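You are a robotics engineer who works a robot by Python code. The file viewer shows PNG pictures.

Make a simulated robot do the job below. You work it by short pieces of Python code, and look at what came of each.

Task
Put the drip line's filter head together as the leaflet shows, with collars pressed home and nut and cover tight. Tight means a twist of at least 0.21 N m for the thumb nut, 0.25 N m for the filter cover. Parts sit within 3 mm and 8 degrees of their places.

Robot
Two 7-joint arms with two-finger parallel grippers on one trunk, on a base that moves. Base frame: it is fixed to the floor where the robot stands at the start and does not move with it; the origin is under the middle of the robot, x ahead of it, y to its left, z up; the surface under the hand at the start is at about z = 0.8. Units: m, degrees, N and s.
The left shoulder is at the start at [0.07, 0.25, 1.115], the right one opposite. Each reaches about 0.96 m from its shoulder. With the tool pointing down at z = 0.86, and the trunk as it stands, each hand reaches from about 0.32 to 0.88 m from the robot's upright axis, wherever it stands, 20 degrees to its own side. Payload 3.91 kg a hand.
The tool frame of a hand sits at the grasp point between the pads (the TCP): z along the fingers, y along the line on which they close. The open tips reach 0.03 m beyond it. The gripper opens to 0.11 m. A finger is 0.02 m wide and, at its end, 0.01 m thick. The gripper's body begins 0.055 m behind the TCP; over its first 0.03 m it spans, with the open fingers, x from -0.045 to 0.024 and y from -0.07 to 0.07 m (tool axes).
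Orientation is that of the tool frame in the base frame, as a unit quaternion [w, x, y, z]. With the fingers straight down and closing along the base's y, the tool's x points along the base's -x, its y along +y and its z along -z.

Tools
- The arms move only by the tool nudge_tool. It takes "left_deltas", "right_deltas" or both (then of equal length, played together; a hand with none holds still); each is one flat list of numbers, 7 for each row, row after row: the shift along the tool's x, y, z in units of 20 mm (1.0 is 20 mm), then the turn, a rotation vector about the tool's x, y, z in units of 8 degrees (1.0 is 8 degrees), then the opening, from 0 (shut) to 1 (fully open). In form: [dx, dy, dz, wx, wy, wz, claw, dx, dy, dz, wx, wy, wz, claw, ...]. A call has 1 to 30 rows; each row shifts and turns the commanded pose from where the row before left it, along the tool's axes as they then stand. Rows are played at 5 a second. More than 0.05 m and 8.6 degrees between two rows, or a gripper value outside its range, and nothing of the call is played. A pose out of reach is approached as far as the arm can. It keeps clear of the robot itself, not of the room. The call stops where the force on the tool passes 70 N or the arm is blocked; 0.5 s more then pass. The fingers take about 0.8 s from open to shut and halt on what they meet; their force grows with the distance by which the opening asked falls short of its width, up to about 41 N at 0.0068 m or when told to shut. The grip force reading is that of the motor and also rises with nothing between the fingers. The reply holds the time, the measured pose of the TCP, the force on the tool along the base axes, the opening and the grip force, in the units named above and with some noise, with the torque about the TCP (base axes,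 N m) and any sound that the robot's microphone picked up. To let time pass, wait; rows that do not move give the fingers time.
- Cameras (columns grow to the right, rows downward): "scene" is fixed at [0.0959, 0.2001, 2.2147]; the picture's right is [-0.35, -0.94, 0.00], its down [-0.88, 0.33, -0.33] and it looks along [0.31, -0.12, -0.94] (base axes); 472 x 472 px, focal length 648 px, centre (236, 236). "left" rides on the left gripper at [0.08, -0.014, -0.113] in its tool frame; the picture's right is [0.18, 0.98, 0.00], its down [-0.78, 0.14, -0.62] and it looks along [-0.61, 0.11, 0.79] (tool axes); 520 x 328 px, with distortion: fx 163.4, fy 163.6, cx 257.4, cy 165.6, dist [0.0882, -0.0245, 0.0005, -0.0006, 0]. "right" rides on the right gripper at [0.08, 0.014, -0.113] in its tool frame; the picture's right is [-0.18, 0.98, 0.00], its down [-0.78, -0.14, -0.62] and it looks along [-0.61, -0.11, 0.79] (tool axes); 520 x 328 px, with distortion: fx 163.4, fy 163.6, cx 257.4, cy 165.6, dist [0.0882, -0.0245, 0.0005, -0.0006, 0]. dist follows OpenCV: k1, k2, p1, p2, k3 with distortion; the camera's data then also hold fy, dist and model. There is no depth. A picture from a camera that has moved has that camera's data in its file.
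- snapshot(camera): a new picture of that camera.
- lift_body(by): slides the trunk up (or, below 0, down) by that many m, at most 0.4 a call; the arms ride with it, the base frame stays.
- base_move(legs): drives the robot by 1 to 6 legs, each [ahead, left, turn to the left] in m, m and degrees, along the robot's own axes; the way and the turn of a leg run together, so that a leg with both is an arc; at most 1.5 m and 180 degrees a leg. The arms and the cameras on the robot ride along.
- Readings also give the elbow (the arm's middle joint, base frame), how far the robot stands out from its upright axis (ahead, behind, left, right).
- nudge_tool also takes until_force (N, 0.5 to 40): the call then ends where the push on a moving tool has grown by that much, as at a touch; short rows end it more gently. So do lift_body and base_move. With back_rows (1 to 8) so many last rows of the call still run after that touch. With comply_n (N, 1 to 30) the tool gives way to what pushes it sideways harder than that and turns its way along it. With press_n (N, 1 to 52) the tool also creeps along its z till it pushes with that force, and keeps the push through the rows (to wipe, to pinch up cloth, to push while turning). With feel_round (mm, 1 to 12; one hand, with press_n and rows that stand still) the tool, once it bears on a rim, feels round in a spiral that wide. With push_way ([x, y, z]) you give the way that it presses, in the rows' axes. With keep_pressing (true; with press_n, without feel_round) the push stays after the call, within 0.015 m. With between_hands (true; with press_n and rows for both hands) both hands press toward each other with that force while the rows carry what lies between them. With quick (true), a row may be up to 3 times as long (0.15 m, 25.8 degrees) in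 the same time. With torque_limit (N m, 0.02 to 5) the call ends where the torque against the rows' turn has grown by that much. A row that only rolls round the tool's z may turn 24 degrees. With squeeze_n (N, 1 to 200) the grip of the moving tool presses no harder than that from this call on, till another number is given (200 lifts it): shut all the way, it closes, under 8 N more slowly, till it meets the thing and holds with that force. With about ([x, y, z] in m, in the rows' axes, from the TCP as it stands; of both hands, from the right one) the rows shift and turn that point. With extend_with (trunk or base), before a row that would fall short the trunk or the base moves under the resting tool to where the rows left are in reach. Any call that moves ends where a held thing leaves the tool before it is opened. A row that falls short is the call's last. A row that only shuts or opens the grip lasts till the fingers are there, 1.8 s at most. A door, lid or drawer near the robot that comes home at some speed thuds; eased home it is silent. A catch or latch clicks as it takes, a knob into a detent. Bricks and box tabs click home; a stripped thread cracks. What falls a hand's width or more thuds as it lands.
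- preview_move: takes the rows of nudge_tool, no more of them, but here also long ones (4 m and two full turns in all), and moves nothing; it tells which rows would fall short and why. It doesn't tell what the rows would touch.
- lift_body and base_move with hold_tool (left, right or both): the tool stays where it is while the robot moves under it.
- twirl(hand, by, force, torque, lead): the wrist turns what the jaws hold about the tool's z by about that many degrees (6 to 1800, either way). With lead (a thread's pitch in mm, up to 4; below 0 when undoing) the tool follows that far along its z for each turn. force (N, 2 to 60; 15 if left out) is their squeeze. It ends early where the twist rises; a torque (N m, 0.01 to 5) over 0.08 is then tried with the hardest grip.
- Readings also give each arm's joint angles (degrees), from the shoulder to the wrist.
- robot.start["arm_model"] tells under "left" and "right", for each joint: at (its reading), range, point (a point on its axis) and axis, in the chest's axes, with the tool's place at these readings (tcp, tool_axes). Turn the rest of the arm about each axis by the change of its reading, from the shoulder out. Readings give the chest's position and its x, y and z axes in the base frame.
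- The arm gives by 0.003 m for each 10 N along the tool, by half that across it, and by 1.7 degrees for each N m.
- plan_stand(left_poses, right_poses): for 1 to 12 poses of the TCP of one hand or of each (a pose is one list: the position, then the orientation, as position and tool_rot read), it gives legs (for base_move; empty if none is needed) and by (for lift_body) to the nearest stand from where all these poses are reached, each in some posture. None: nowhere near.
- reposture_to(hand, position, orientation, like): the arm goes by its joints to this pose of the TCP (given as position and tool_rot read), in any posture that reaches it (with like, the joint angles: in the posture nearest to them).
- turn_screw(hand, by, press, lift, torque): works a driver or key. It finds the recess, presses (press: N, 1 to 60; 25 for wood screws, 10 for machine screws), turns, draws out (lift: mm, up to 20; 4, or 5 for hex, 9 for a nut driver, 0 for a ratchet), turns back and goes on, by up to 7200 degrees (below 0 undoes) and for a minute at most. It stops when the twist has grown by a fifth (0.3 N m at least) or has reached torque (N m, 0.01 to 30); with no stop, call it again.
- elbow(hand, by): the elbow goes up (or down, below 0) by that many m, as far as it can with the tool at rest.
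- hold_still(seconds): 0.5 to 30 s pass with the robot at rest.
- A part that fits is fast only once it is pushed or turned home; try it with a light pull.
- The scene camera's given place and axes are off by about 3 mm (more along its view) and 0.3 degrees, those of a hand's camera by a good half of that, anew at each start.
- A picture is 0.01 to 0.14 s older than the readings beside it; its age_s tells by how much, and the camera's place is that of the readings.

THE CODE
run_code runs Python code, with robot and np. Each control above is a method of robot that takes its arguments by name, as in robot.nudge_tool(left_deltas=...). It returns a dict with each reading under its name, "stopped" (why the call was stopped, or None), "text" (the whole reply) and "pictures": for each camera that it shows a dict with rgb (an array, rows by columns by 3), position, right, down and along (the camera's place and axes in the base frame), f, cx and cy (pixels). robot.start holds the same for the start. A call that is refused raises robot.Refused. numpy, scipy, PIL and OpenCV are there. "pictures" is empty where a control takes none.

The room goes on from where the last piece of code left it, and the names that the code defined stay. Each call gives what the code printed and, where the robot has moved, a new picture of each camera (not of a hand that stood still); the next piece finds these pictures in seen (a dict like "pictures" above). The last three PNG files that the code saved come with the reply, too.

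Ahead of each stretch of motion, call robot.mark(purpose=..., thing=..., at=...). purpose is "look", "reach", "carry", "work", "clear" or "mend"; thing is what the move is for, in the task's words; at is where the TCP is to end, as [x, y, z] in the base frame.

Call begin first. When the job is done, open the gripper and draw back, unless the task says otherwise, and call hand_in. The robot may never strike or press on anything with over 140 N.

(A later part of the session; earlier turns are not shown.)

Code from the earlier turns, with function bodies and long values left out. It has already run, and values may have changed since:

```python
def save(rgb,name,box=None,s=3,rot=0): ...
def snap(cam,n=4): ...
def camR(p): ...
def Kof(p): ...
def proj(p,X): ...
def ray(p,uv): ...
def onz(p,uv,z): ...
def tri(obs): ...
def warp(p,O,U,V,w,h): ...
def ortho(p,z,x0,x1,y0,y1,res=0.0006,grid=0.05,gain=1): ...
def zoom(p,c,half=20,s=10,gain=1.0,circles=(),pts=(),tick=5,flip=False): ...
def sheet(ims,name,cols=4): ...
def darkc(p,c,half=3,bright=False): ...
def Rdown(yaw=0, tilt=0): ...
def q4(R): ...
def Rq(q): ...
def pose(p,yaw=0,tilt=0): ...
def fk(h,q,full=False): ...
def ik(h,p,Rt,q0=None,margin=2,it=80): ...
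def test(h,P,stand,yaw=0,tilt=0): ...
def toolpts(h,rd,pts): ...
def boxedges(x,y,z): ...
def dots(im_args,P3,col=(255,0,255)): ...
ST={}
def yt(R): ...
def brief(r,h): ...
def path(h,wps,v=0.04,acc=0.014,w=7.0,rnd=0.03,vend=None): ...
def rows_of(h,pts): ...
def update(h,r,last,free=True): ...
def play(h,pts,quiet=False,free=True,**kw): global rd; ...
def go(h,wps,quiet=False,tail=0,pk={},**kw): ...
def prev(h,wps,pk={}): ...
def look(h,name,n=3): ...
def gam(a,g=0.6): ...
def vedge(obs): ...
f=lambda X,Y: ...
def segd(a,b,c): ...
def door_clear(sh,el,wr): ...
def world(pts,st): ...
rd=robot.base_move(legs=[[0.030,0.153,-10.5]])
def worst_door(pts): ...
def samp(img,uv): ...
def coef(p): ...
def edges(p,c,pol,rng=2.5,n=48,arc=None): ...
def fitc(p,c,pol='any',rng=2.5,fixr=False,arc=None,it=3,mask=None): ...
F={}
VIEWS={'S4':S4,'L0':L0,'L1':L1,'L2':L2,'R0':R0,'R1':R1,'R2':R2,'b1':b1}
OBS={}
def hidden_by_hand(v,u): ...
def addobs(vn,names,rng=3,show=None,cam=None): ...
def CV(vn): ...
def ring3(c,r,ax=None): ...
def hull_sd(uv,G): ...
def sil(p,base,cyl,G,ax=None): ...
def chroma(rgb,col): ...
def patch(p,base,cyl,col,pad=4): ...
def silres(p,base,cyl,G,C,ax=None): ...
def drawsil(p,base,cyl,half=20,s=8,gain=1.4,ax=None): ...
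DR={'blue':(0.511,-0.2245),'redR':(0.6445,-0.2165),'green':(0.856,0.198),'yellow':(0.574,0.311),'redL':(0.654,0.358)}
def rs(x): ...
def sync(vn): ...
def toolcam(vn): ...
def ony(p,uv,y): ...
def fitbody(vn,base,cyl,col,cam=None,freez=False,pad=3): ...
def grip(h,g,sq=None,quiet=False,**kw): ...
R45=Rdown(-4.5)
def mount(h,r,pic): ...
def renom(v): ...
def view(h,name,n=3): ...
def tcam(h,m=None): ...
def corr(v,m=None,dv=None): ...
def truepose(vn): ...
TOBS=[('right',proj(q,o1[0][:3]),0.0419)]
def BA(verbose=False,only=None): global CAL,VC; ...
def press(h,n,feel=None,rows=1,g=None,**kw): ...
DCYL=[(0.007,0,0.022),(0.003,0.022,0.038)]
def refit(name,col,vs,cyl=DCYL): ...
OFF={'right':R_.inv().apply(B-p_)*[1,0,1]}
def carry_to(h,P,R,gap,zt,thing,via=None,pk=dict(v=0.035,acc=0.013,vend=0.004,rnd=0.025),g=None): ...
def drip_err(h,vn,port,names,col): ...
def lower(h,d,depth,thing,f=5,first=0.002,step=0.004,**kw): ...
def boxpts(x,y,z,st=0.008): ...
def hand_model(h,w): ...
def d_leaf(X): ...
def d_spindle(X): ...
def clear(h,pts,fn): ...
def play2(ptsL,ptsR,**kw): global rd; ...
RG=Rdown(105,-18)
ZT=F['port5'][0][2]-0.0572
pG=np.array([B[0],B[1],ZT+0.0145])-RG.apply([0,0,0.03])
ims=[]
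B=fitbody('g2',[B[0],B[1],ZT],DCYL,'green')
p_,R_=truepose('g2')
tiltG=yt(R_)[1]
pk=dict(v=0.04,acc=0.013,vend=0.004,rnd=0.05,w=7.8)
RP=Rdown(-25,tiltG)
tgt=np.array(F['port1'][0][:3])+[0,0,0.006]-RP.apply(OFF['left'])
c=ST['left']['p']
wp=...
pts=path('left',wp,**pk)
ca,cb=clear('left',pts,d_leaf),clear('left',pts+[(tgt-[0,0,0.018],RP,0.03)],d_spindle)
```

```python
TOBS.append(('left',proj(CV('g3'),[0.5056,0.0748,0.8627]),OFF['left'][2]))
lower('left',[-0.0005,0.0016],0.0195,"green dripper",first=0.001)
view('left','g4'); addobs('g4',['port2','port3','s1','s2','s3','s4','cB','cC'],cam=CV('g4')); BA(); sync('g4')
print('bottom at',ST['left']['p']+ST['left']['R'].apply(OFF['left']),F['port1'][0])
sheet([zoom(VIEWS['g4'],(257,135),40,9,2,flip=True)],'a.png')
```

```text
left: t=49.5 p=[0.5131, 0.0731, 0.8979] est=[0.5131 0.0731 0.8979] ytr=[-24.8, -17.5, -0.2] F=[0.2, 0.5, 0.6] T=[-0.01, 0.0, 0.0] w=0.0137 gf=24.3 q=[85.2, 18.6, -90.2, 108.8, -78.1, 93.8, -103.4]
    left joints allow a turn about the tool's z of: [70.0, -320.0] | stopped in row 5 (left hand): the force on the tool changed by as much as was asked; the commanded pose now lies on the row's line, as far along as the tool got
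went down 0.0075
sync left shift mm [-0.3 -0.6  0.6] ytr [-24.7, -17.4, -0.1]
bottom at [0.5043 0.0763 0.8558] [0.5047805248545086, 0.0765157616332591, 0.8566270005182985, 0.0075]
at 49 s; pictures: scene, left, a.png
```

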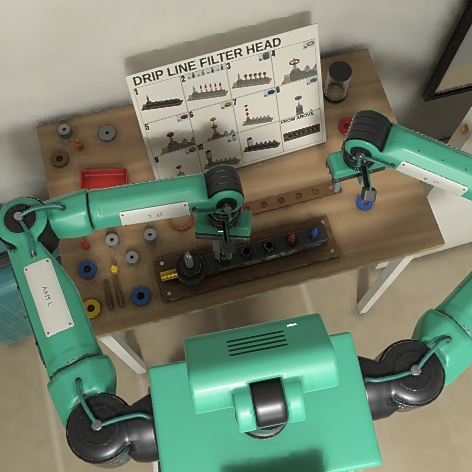

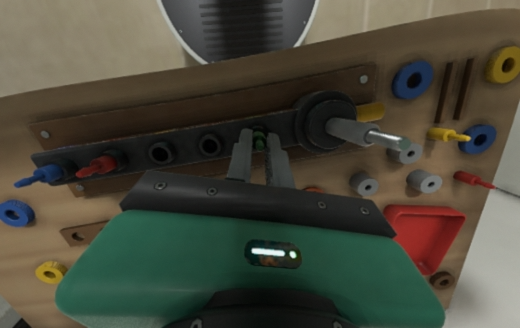

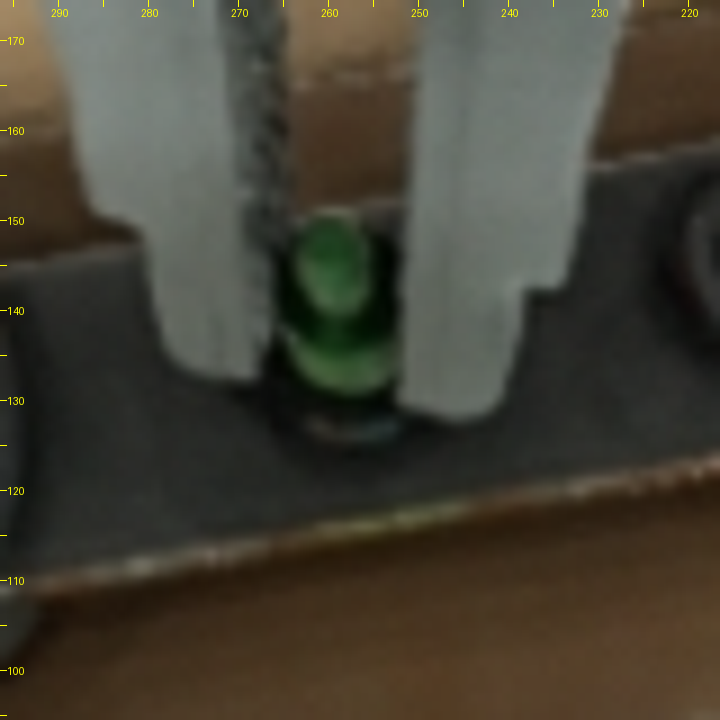

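```python
v=snap('left',10); q=dict(CV('g4')); q['rgb']=v['rgb']; q.pop('_c',None)
p_,R_=truepose('g4'); B0=p_+R_.apply(OFF['left']); a=np.degrees(np.arctan2(*(q['position']-B0)[1::-1]))
o1=fitc(q,[*B0,0.007],'-dark',rng=1.5,fixr=True,arc=(a-55,a+55)); o2=fitc(q,[B0[0],B0[1],B0[2]+0.036,0.003],'any',rng=1.5); o3=fitc(q,[*F['port1'][0][:3],0.011],'any',rng=1.2,fixr=True,arc=(a-45,a+45))
print(B0,o1,o2,o3,F['port1'][0])
q2=dict(q); q2['rgb']=gam(np.clip(q['rgb']*2.5,0,255),0.7)
sheet([zoom(q2,B0,20,18,1,circles=[o1[0],[*F['port1'][0][:3],0.0077],[*F['port1'][0][:3],0.011]],flip=True),zoom(q2,B0,20,18,1,flip=True)],'a.png')
```

```text
[0.5043 0.0763 0.8558] (array([0.5048, 0.0764, 0.8558, 0.007 ]), 0.09158702728266938, 38) (array([0.5038, 0.0764, 0.8918, 0.004 ]), 0.34465348527977396, 27) (array([0.505 , 0.0762, 0.8566, 0.011 ]), 0.08754077522030883, 35) [0.5047805248545086, 0.0765157616332591, 0.8566270005182985, 0.0075]
at 49 s; pictures: a.png
```

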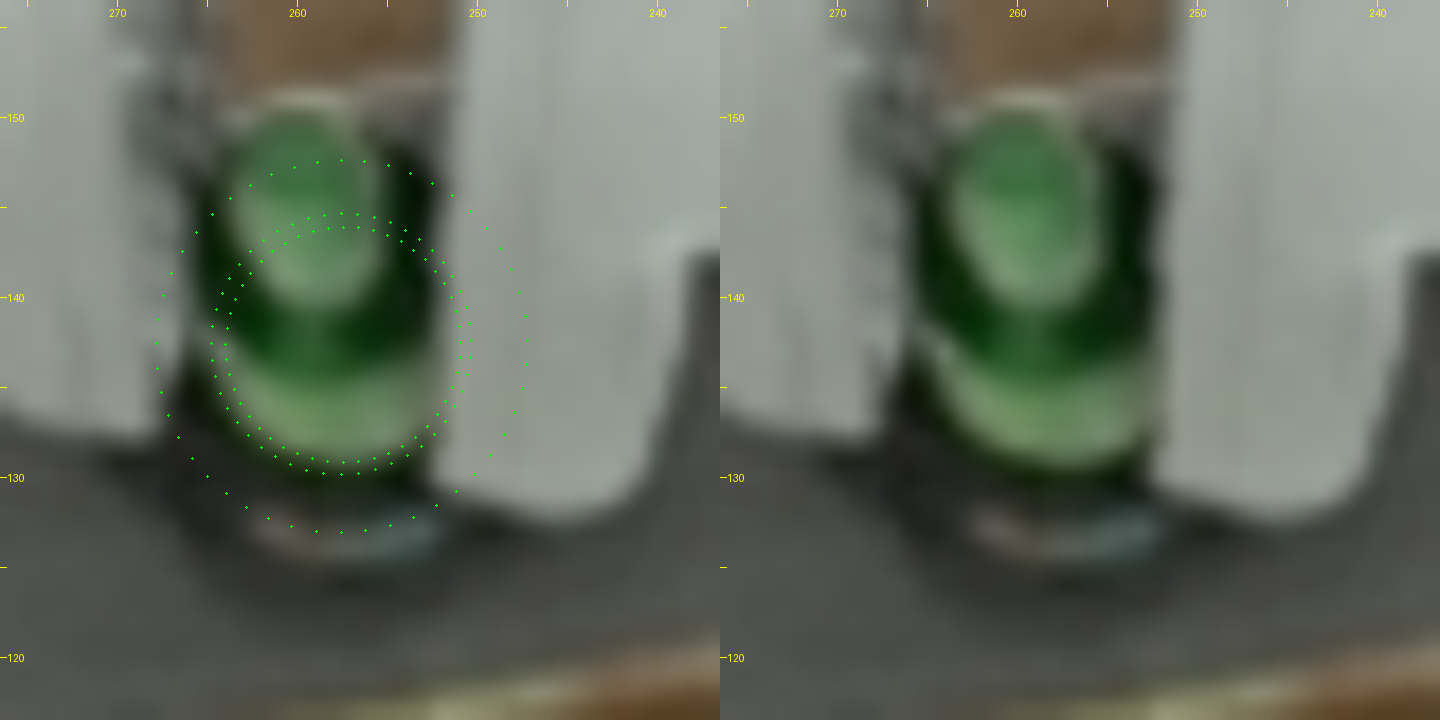

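```python
u=(q['position']-B0)[:2]; u/=np.linalg.norm(u)
lower('left',u*0.0006,0.0135,"green dripper",first=0.0,step=0.003)
view('left','g5'); addobs('g5',['port2','port3','s1','s2','s3','s4','cB','cC'],cam=CV('g5')); BA(); sync('g5')
print('bottom at',ST['left']['p']+ST['left']['R'].apply(OFF['left']),F['port1'][0])
sheet([zoom(VIEWS['g5'],(257,135),40,9,2,flip=True)],'a.png')
```

```text
left: t=51.3 p=[0.5123, 0.0725, 0.8895] est=[0.5123 0.0725 0.8895] ytr=[-24.8, -17.5, -0.2] F=[-0.2, 0.4, 0.7] T=[0.0, -0.02, -0.03] w=0.0137 gf=24.1 q=[84.4, 18.6, -90.7, 108.7, -79.0, 93.3, -103.6]
    left joints allow a turn about the tool's z of: [70.0, -320.0] | stopped in row 6 (left hand): the force on the tool changed by as much as was asked; the commanded pose now lies on the row's line, as far along as the tool got
went down 0.009
sync left shift mm [ 0.6  0.2 -0.3] ytr [-24.7, -17.5, -0.2]
bottom at [0.5044 0.0765 0.8465] [0.5048708470199513, 0.0764425218971254, 0.8566497237693748, 0.0075]
at 51 s; pictures: scene, left, a.png
```

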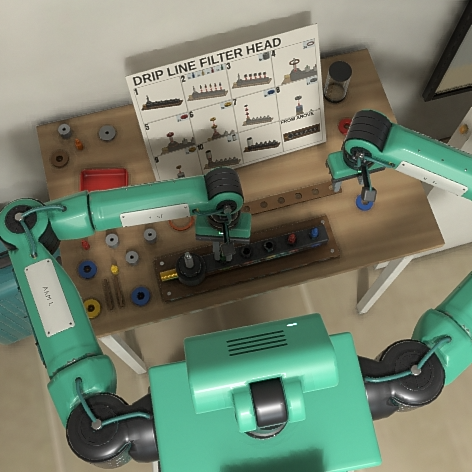

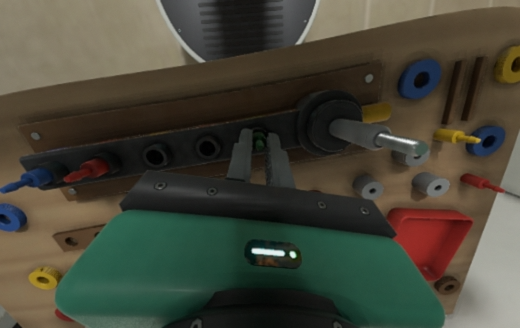

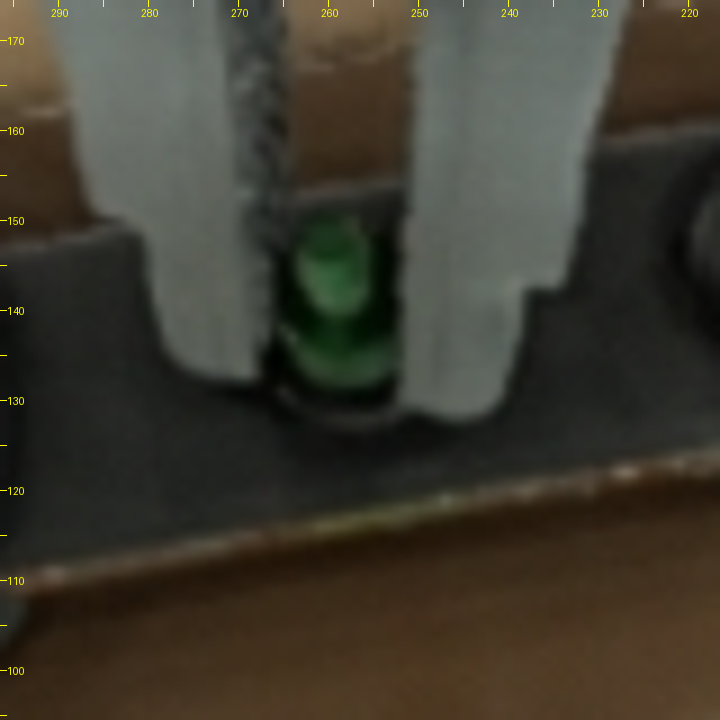

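```python
ZT=F['port5'][0][2]-0.0572
def release(h,g,thing):
    robot.mark(purpose="clear",thing=thing,at=[float(a) for a in ST[h]['p']]); return grip(h,g,quiet=True)
def reach(h,wp,thing,pk=dict(v=0.04,acc=0.013,vend=0.005,rnd=0.035,w=7.8),spin=0.012,leaf=0.018):
    pts=path(h,wp,**pk); ca,cb=clear(h,pts,d_leaf),clear(h,pts,d_spindle)
    print(len(pts),'rows; leaflet',min(ca.values()),'spindle',min(cb.values()))
    assert min(ca.values())>leaf and min(cb.values())>spin,(ca,cb)
    if h=='right': assert worst_door(pts)>0.095
    robot.mark(purpose="reach",thing=thing,at=[float(a) for a in pts[-1][0]]); return play(h,pts)
refit('redL','red',['L0','L1','L2','S0','g3','g4']); refit('yellow','yellow',['L0','L1','S0','g3','g4'])
release('left',0.03,"green dripper")
c=ST['left']['p']; g=[*DR['redL'],ZT+0.0445]
reach('left',[(c+[0.004,0,0.05],None,None),([0.60,0.13,0.955],Rdown(-12,-6),None),([g[0],g[1],0.925],R45,None),(g,None,None)],"red dripper")
view('left','q1'); addobs('q1',['cA','cB','cC','b2'],cam=CV('q1')); BA(); sync('q1')
p_,R_=truepose('q1'); B=fitbody('q1',[*DR['redL'],ZT],DCYL,'red'); print(B,'in tool',R_.inv().apply(B-p_),[k for k in OBS if k[0]=='q1'])
sheet([drawsil(CV('q1'),B,DCYL,40,9)],'a.png')
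```

```text
redL [0.6559 0.3557]
yellow [0.5764 0.3108]
15 rows; leaflet 0.143 spindle 0.026
left: t=55.2 p=[0.6563, 0.3561, 0.8439] est=[0.656  0.3558 0.8439] ytr=[-4.6, 0.2, -0.1] F=[-0.4, 0.2, 0.4] T=[-0.01, -0.01, -0.03] w=0.0298 gf=0.1 q=[82.5, 61.6, -92.6, 115.4, -97.6, 83.0, -119.7]
    left joints allow a turn about the tool's z of: [50.0, -290.0]
sync left shift mm [ 0.5  0.2 -0.5] ytr [-4.7, 0.2, 0.0]
[0.6568 0.3558 0.7995] in tool [-0.0001 -0.0003  0.044 ] [('q1', 'cA'), ('q1', 'cB'), ('q1', 'cC'), ('q1', 'b2')]
at 55 s; pictures: scene, left, a.png
```

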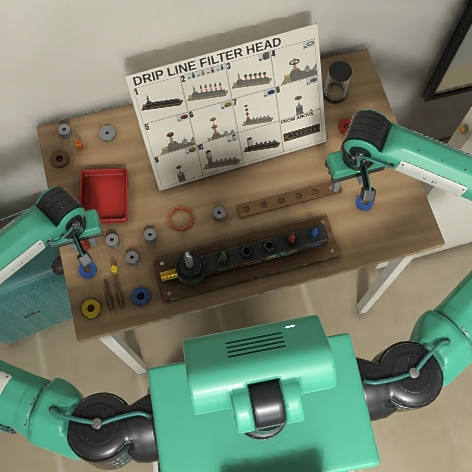

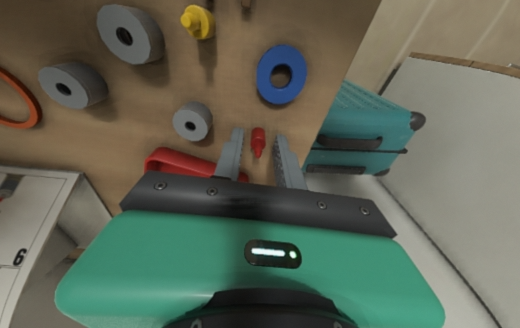

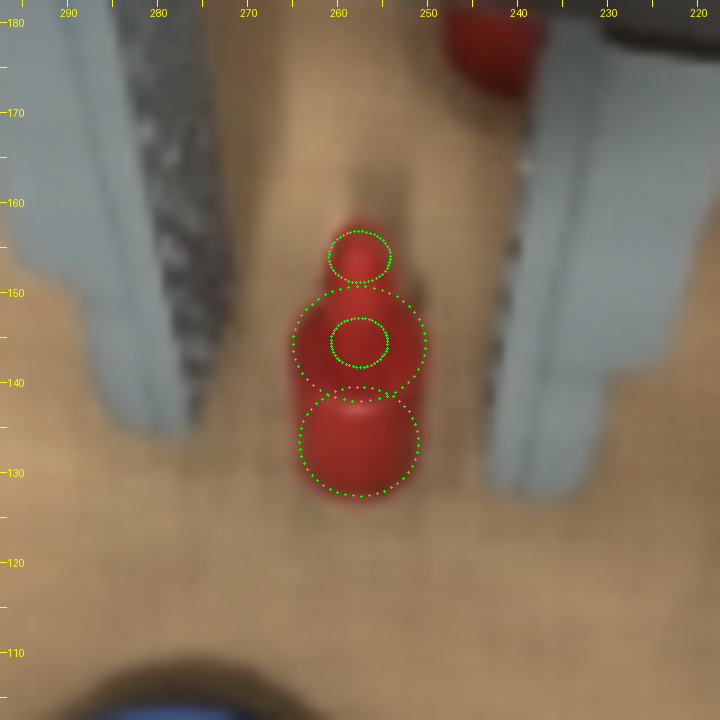

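```python
OFF['left']=R_.inv().apply(B-p_)*[1,0,1]
grip('left',0.0,25,quiet=True); print(rd['left_gripper_width']); assert 0.011<rd['left_gripper_width']<0.016
def carry_to(h,P,R,gap,zt,thing,via=None,pk=dict(v=0.04,acc=0.013,vend=0.004,rnd=0.035,w=7.8),spin=0.012,z1=None,leaf=0.018):
    tgt=np.array(P[:3])+[0,0,gap]-R.apply(OFF[h]); c=ST[h]['p']
    wp=[([c[0],c[1],z1 or zt],None,None)]+(via or [])+[([tgt[0],tgt[1],zt],R,None),(tgt,None,None)]
    pts=path(h,wp,**pk); w=rd[h+'_gripper_width']; chk=[(a,b,w) for a,b,_ in pts]; ca,cb=clear(h,chk,d_leaf),clear(h,chk,d_spindle)
    print(len(pts),'rows; leaflet',min(ca.values()),'spindle',min(cb.values()))
    assert min(ca.values())>leaf and min(cb.values())>spin,(ca,cb)
    if h=='right': assert worst_door(pts)>0.095
    robot.mark(purpose="carry",thing=thing,at=[float(a) for a in tgt]); return play(h,pts)
carry_to('left',F['port2'][0],R45,0.005,0.932,"red dripper",via=[([0.595,0.10,0.935],None,None)],z1=0.91)
view('left','q2')
e=drip_err('left','q2','port2',['port3','s1','s2','s3','s4','cB','cC','cA'],'red')
```

```text
0.0138
16 rows; leaflet 0.129 spindle 0.05
left: t=59.8 p=[0.4995, 0.0235, 0.9063] est=[0.4996 0.0243 0.9059] ytr=[-4.5, -0.1, -0.2] F=[0.1, 0.0, -0.5] T=[0.03, 0.02, -0.03] w=0.0138 gf=21.6 q=[87.7, 12.9, -90.0, 113.8, -92.4, 90.1, -73.0]
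    left joints allow a turn about the tool's z of: [90.0, -250.0]
sync left shift mm [ 0.1 -0.4  0.8] ytr [-4.5, -0.1, -0.3]
['port3', 's2', 's4', 'cA'] bottom [0.4997 0.0237 0.8627] rim fit (array([0.4993, 0.024 , 0.8627, 0.0072]), 0.09567306515811089, 48) hole (array([0.4996, 0.0245, 0.8568, 0.0077]), 0.09815622524873409, 48) [0.4999 0.0246 0.8568 0.0075]
port-dripper [ 0.0002  0.0009 -0.0058]
at 60 s; pictures: scene, left, a.png
```

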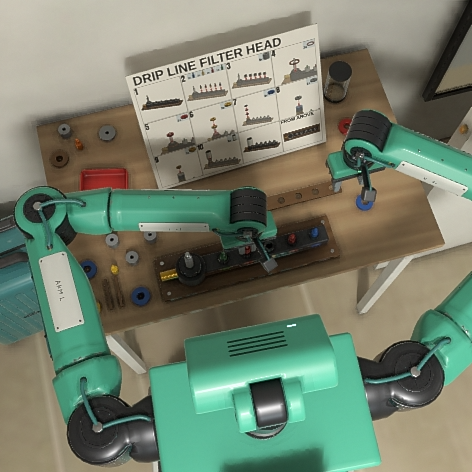

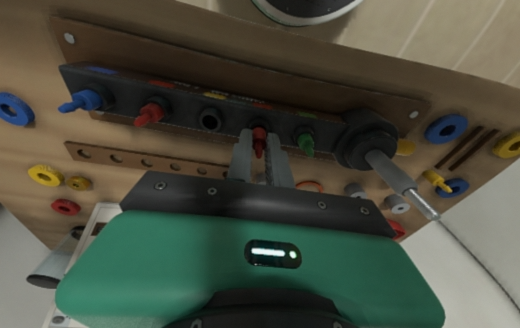

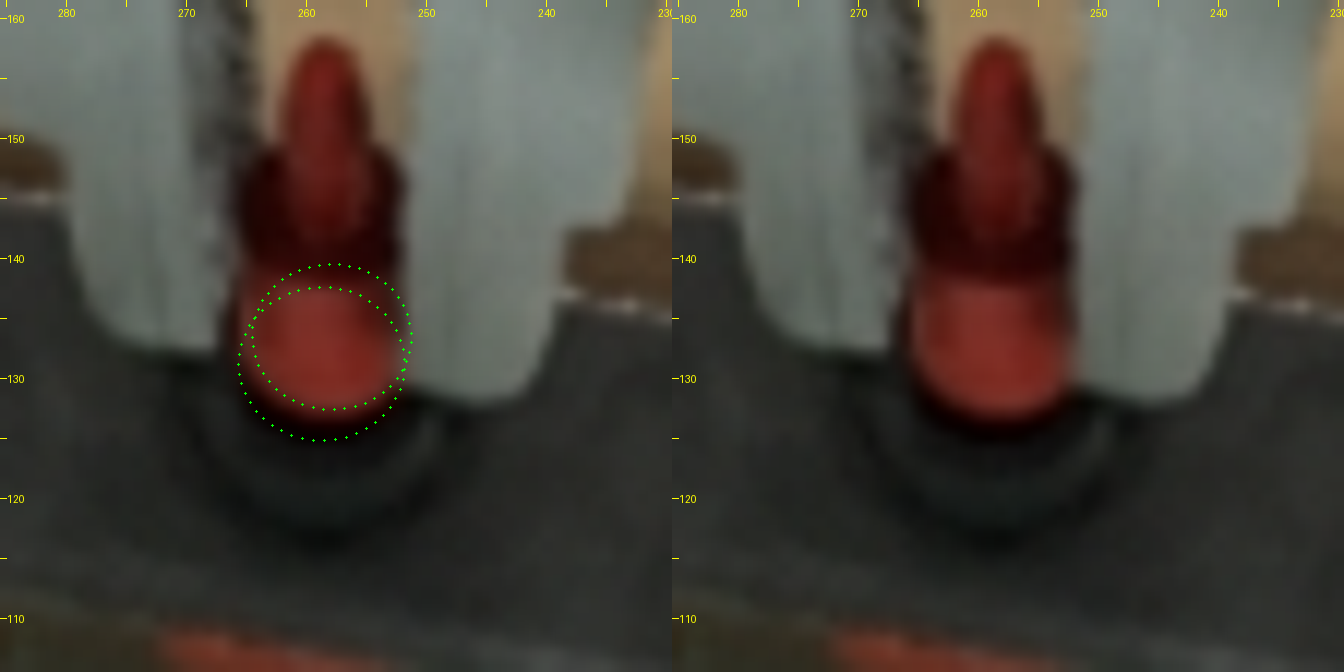

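```python
lower('left',[-0.0001,0.0006],0.019,"red dripper",first=0.001,step=0.003)
view('left','q3'); addobs('q3',['port3','s1','s2','s3','s4','cA'],cam=CV('q3')); BA(); sync('q3')
print('bottom at',ST['left']['p']+ST['left']['R'].apply(OFF['left']),F['port2'][0])
sheet([zoom(VIEWS['q3'],(257,135),40,9,2,flip=True),zoom(VIEWS['q3'],(395,170),60,6,1.6,flip=True)],'a.png')
```

```text
left: t=62.0 p=[0.5011, 0.0259, 0.889] est=[0.5011 0.0259 0.889 ] ytr=[-4.5, -0.1, -0.2] F=[0.6, -0.3, 0.4] T=[-0.04, -0.04, 0.01] w=0.0138 gf=22.7 q=[86.4, 13.1, -91.4, 113.8, -94.4, 89.1, -73.2]
    left joints allow a turn about the tool's z of: [90.0, -250.0] | stopped in row 7 (left hand): the force on the tool changed by as much as was asked; the commanded pose now lies on the row's line, as far along as the tool got
went down 0.0177
sync left shift mm [-0.6 -0.8  0.3] ytr [-4.5, -0.1, -0.3]
bottom at [0.5005 0.0249 0.8453] [0.5001245279365488, 0.024637247857737504, 0.857146121607933, 0.0075]
at 62 s; pictures: scene, left, a.png
```

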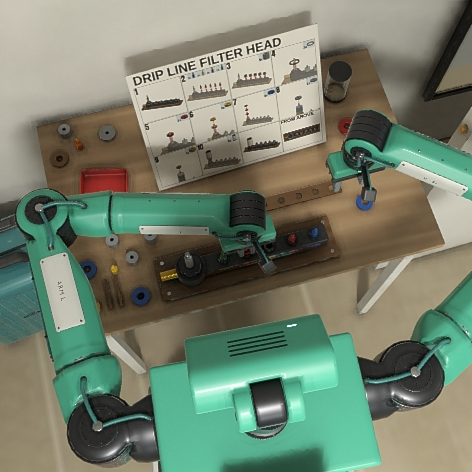

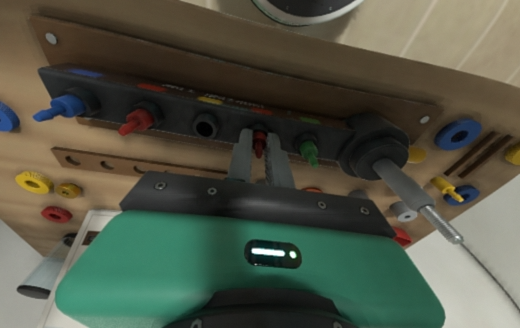

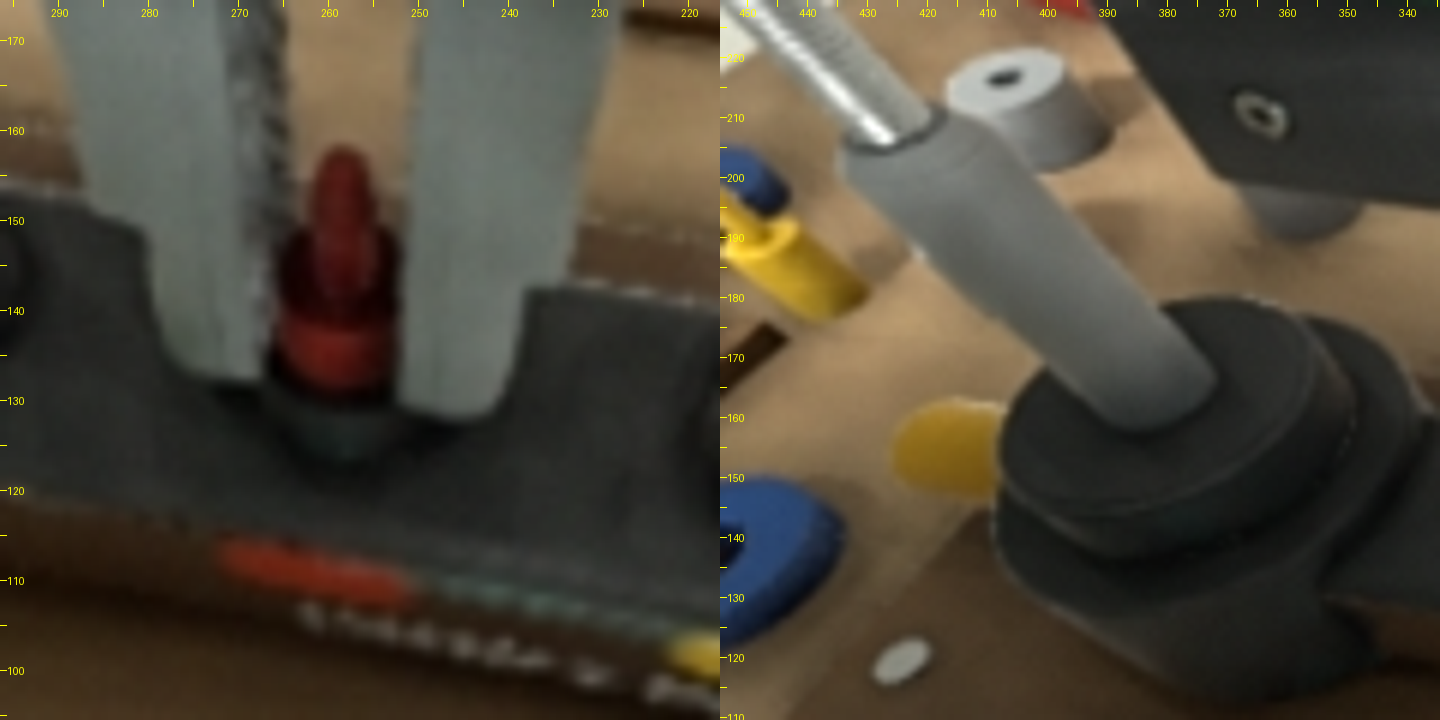

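```python
ZT=F['port5'][0][2]-0.0572
refit('yellow','yellow',['L0','L1','S0','g3','g4','q1'])
release('left',0.028,"red dripper")
c=ST['left']['p']; g=[*DR['yellow'],ZT+0.0445]
reach('left',[(c+[0,0,0.05],None,None),([0.585,0.10,0.945],None,None),([0.585,0.22,0.94],None,None),([g[0],g[1],0.915],Rdown(-14),None),(g,None,None)],"yellow dripper")
view('left','y1v'); addobs('y1v',['cA','cB','cC','b2','b3','y2','s1'],cam=CV('y1v')); BA(); sync('y1v')
p_,R_=truepose('y1v'); B=fitbody('y1v',[*DR['yellow'],ZT],DCYL,'yellow'); print(B,'in tool',R_.inv().apply(B-p_),[k for k in OBS if k[0]=='y1v'])
sheet([drawsil(CV('y1v'),B,DCYL,40,9)],'a.png')
```

```text
yellow [0.5767 0.3107]
15 rows; leaflet 0.163 spindle 0.05
left: t=66.1 p=[0.5757, 0.3111, 0.8451] est=[0.5763 0.3108 0.8447] ytr=[-13.9, 0.1, -0.1] F=[-0.3, -0.2, 0.6] T=[-0.02, 0.01, -0.02] w=0.0286 gf=0.1 q=[81.5, 59.5, -93.5, 128.3, -100.4, 84.1, -113.9]
    left joints allow a turn about the tool's z of: [60.0, -290.0]
sync left shift mm [-0.9  0.8  0.3] ytr [-14.0, 0.1, 0.0]
[0.5772 0.3111 0.8   ] in tool [-0.0017 -0.0001  0.0451] [('y1v', 'b3'), ('y1v', 'y2'), ('y1v', 's1')]
at 66 s; pictures: scene, left, a.png
```

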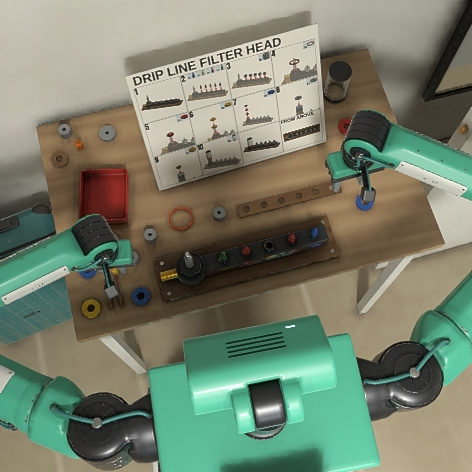

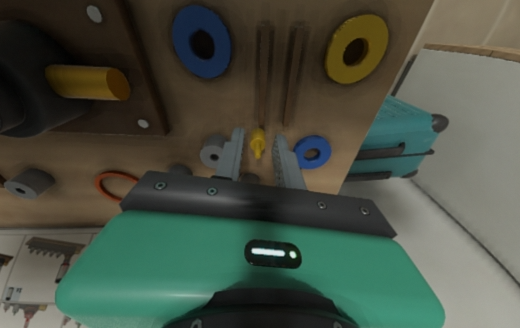

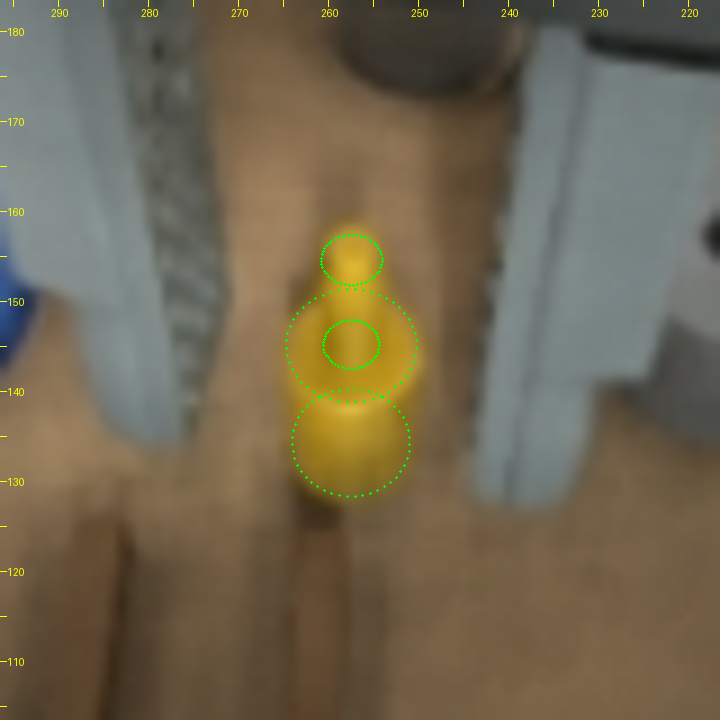

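```python
OFF['left']=R_.inv().apply(B-p_)*[1,0,1]
grip('left',0.0,25,quiet=True); print(rd['left_gripper_width']); assert 0.011<rd['left_gripper_width']<0.016
carry_to('left',F['port3'][0],Rdown(-10),0.005,0.935,"yellow dripper",via=[([0.595,0.20,0.935],None,None),([0.58,0.06,0.94],None,None)],z1=0.905)
view('left','y2v')
e=drip_err('left','y2v','port3',['s1','s2','s3','s4','cB','cC','cA','b1','b3','y1'],'yellow')
```

```text
0.0136
16 rows; leaflet 0.153 spindle 0.054
left: t=71.3 p=[0.4954, -0.0284, 0.9057] est=[ 0.4941 -0.0273  0.9068] ytr=[-10.2, -0.0, 0.3] F=[0.8, -0.3, -0.7] T=[0.0, 0.0, 0.01] w=0.0137 gf=24.9 q=[87.5, 5.2, -89.8, 106.3, -92.4, 91.0, -78.4]
    left joints allow a turn about the tool's z of: [90.0, -250.0]
sync left shift mm [ 0.9 -0.6 -1.5] ytr [-10.1, -0.1, 0.4]
['s2', 's4', 'cB', 'cA', 'b1', 'b3', 'y1'] bottom [ 0.4966 -0.0279  0.8601] rim fit (array([ 0.4951, -0.0278,  0.8601,  0.0072]), 0.09949658765751877, 48) hole (array([ 0.4946, -0.0274,  0.8573,  0.0077]), 0.10743573311749535, 38) [ 0.4953 -0.0271  0.8573  0.0075]
port-dripper [-0.0013  0.0008 -0.0028]
at 71 s; pictures: scene, left, a.png
```

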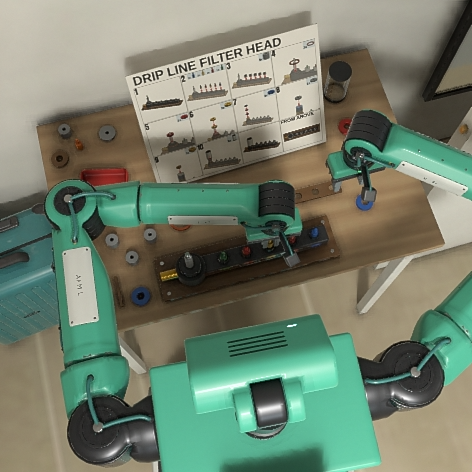

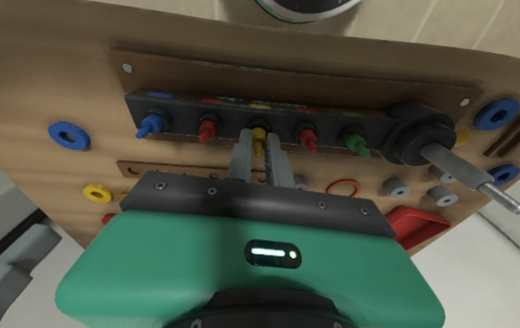

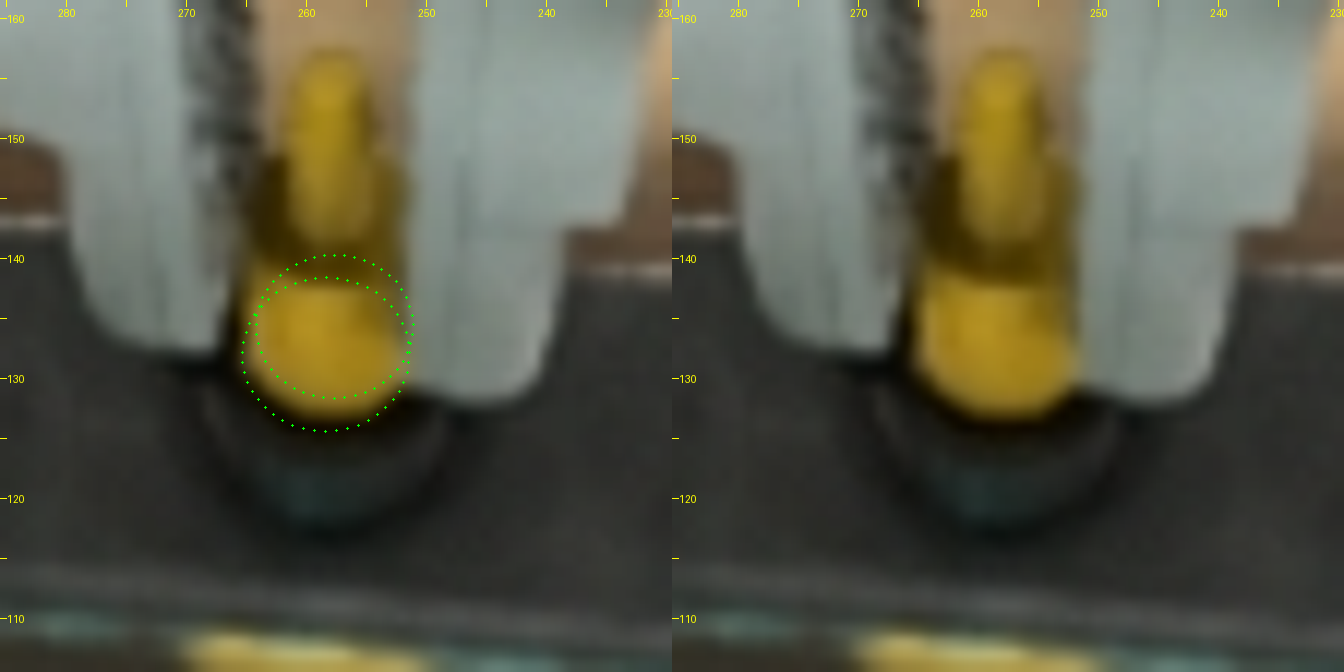

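```python
OFF['left'][0]=-0.0006
lower('left',[-0.0006,0.0005],0.0175,"yellow dripper",first=0.0005,step=0.003)
view('left','y3v'); addobs('y3v',['s1','s2','s3','s4','cB','cC','cA','b1','b3','y1'],cam=CV('y3v')); BA(); sync('y3v')
print('bottom at',ST['left']['p']+ST['left']['R'].apply(OFF['left']),F['port3'][0])
sheet([zoom(VIEWS['y3v'],(257,135),(120,40),6,2,flip=True)],'a.png')
```

```text
left: t=73.2 p=[0.4928, -0.0272, 0.8941] est=[ 0.4928 -0.0272  0.8941] ytr=[-10.1, -0.0, 0.3] F=[-1.0, -1.0, 0.6] T=[-0.05, 0.03, 0.0] w=0.0137 gf=25.2 q=[86.6, 5.3, -90.7, 106.4, -93.5, 90.2, -78.4]
    left joints allow a turn about the tool's z of: [90.0, -250.0] | stopped in row 7 (left hand): the force on the tool changed by as much as was asked; the commanded pose now lies on the row's line, as far along as the tool got
went down 0.0111
sync left shift mm [ 1.  -0.  -0.4] ytr [-10.0, -0.1, 0.4]
bottom at [ 0.4943 -0.027   0.8486] [0.4952870812476074, -0.0270692748445972, 0.8572610623024597, 0.0075]
at 73 s; pictures: scene, left, a.png
```

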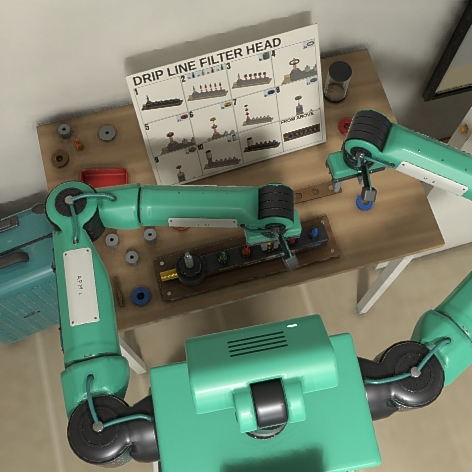

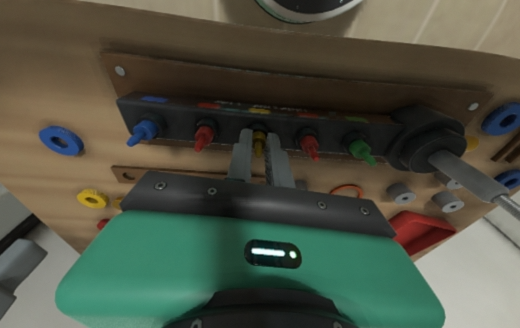

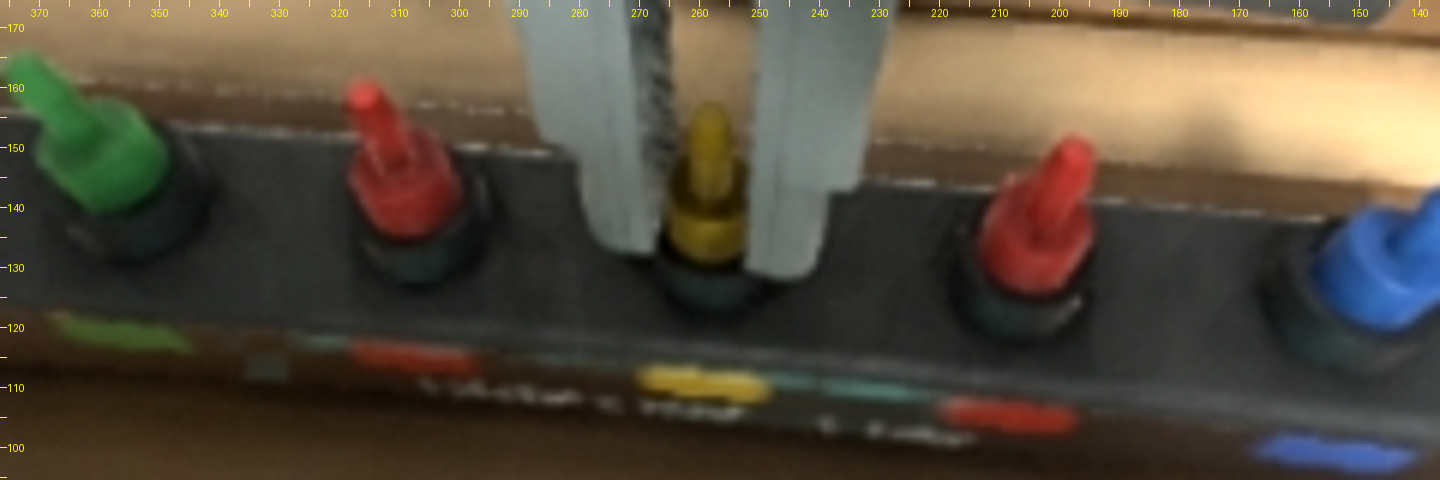

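```python
ZT=F['port5'][0][2]-0.0572
release('left',0.03,"yellow dripper")
view('left','y4v'); addobs('y4v',['s1','s2','s3','s4','cB','cC','cA','b1','b3','y1'],cam=CV('y4v')); BA(); sync('y4v')
c=ST['left']['p']; cE=F['cE'][0]; cD=F['cD'][0]; gE=np.array([cE[0],cE[1],ZT+0.038]); gD=np.array([cD[0],cD[1],ZT+0.038])
pk=dict(v=0.045,acc=0.013,vend=0.005,rnd=0.04,w=7.8)
ptsL=path('left',[(c+[0,0,0.05],None,None),([0.60,0.06,0.95],None,None),([0.70,0.29,0.95],Rdown(0),0.046),([gE[0],gE[1],0.91],Rdown(5),None),(gE,None,None)],**pk)
ptsR=path('right',[([gD[0],gD[1],0.93],R45,0.046),(gD,None,None)],**pk)
hold=lambda h,n:[(ST[h]['p'],ST[h]['R'],ST[h]['g'])]*n
ptsR=hold('right',len(ptsL)-len(ptsR))+ptsR
dmin=min(np.linalg.norm((a[0]-b[0])[:2]) for a,b in zip(ptsL,ptsR))
print(len(ptsL),clear('left',ptsL,d_leaf),clear('left',ptsL,d_spindle),clear('right',ptsR,d_leaf),clear('right',ptsR,d_spindle),[round(float(np.linalg.norm((a[0]-b[0])[:2])),2) for a,b in zip(ptsL,ptsR)],worst_door(ptsR))
print(robot.preview_move(left_deltas=rows_of('left',ptsL),right_deltas=rows_of('right',ptsR))['text'])
sheet([zoom(VIEWS['y4v'],(257,135),(120,40),6,2,flip=True)],'a.png')
```

```text
sync left shift mm [0.4 0.3 0. ] ytr [-10.0, -0.2, 0.4]
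21 {'body': 0.089, 'fing': 0.102, 'wrist': 0.116, 'cam': 0.123, 'j6': 0.105} {'body': 0.085, 'fing': 0.089, 'wrist': 0.137, 'cam': 0.107, 'j6': 0.162} {'body': 0.086, 'fing': 0.086, 'wrist': 0.122, 'cam': 0.193, 'j6': 0.134} {'body': 0.093, 'fing': 0.111, 'wrist': 0.105, 'cam': 0.059, 'j6': 0.105} [0.2, 0.2, 0.21, 0.23, 0.26, 0.3, 0.34, 0.39, 0.43, 0.47, 0.49, 0.48, 0.46, 0.44, 0.43, 0.42, 0.43, 0.43, 0.43, 0.43, 0.43] 0.159
every row is in reach
at 74 s; pictures: scene, left, a.png
```

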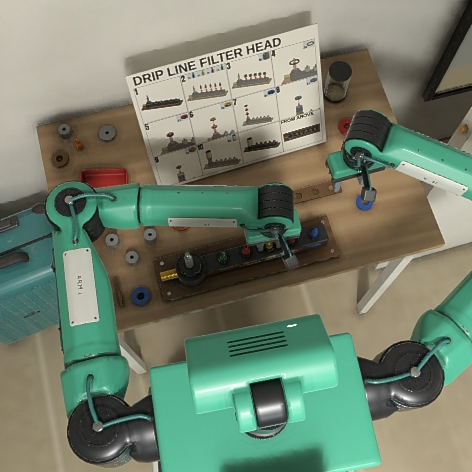

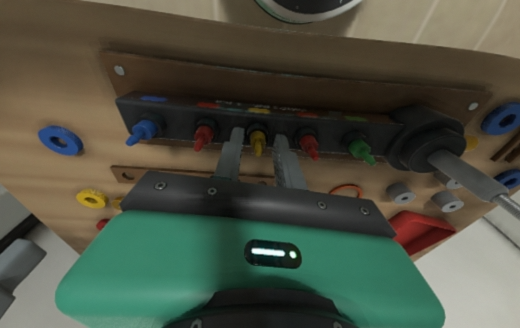

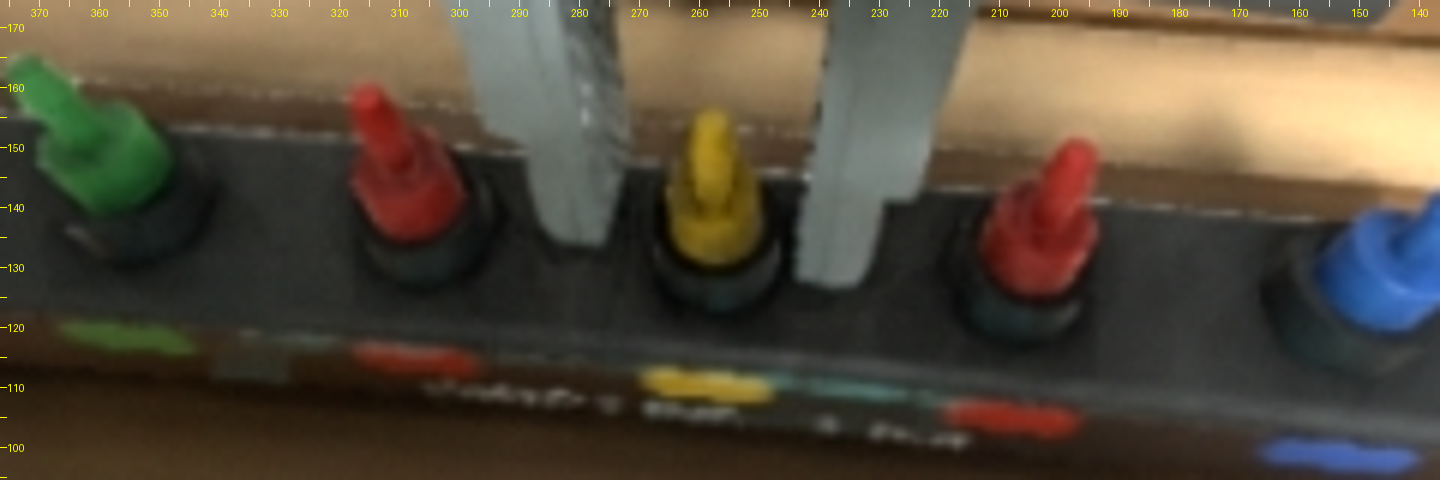

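```python
robot.mark(purpose="reach",thing="collars",at=[float(a) for a in gD])
play2(ptsL,ptsR)
view('left','e1'); view('right','d1')
ims=[]
addobs('e1',['grey','cE'],show=ims,cam=CV('e1')); addobs('d1',['s1','cB','cD','cC'],show=ims,cam=CV('d1')); BA()
for h,vn,n in (('left','e1','cE'),('right','d1','cD')):
    sync(vn); p_,R_=truepose(vn); o=fitc(CV(vn),F[n][0],'grey'); print(h,o,'top in tool',R_.inv().apply(o[0][:3]-p_),[k for k in OBS if k[0]==vn])
    ims.append(zoom(CV(vn),(257,145),40,9,1.4,circles=[o[0],[*o[0][:2],ZT,0.0146]],flip=True))
sheet(ims[-2:],'a.png')
```

```text
left: t=79.1 p=[0.953, 0.3202, 0.8358] est=[0.9537 0.3202 0.8373] ytr=[5.2, -0.0, -0.2] F=[-0.3, -0.3, 0.2] T=[0.01, 0.0, -0.04] w=0.0457 gf=0.0 q=[82.8, 23.9, -87.2, 37.6, -93.8, 84.4, -150.5]
    left joints allow a turn about the tool's z of: [20.0, -320.0] | right joints allow a turn about the tool's z of: [290.0, -60.0]
right: t=79.1 p=[0.6202, 0.0442, 0.839] est=[0.62   0.0447 0.8384] ytr=[-4.8, -0.0, 0.1] F=[-0.2, -0.1, -0.8] T=[-0.01, -0.03, -0.02] w=0.0462 gf=0.1 q=[81.6, 20.2, -91.9, 100.6, -98.9, 86.6, -105.0]
    left joints allow a turn about the tool's z of: [20.0, -320.0] | right joints allow a turn about the tool's z of: [290.0, -60.0]
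sync left shift mm [-0.4  0.1 -1.1] ytr [5.1, -0.0, -0.2]
left (array([0.9545, 0.3203, 0.822 , 0.0142]), 0.11336110836126428, 48) top in tool [-0.0011  0.      0.0142] [('e1', 'grey'), ('e1', 'cE')]
sync right shift mm [-0.4 -0.7  0.7] ytr [-4.8, -0.0, 0.1]
right (array([0.62  , 0.0449, 0.822 , 0.0142]), 0.11912728050494316, 42) top in tool [-0.0003  0.0009  0.0171] [('d1', 'cB'), ('d1', 'cD')]
at 79 s; pictures: scene, right, left, a.png
```

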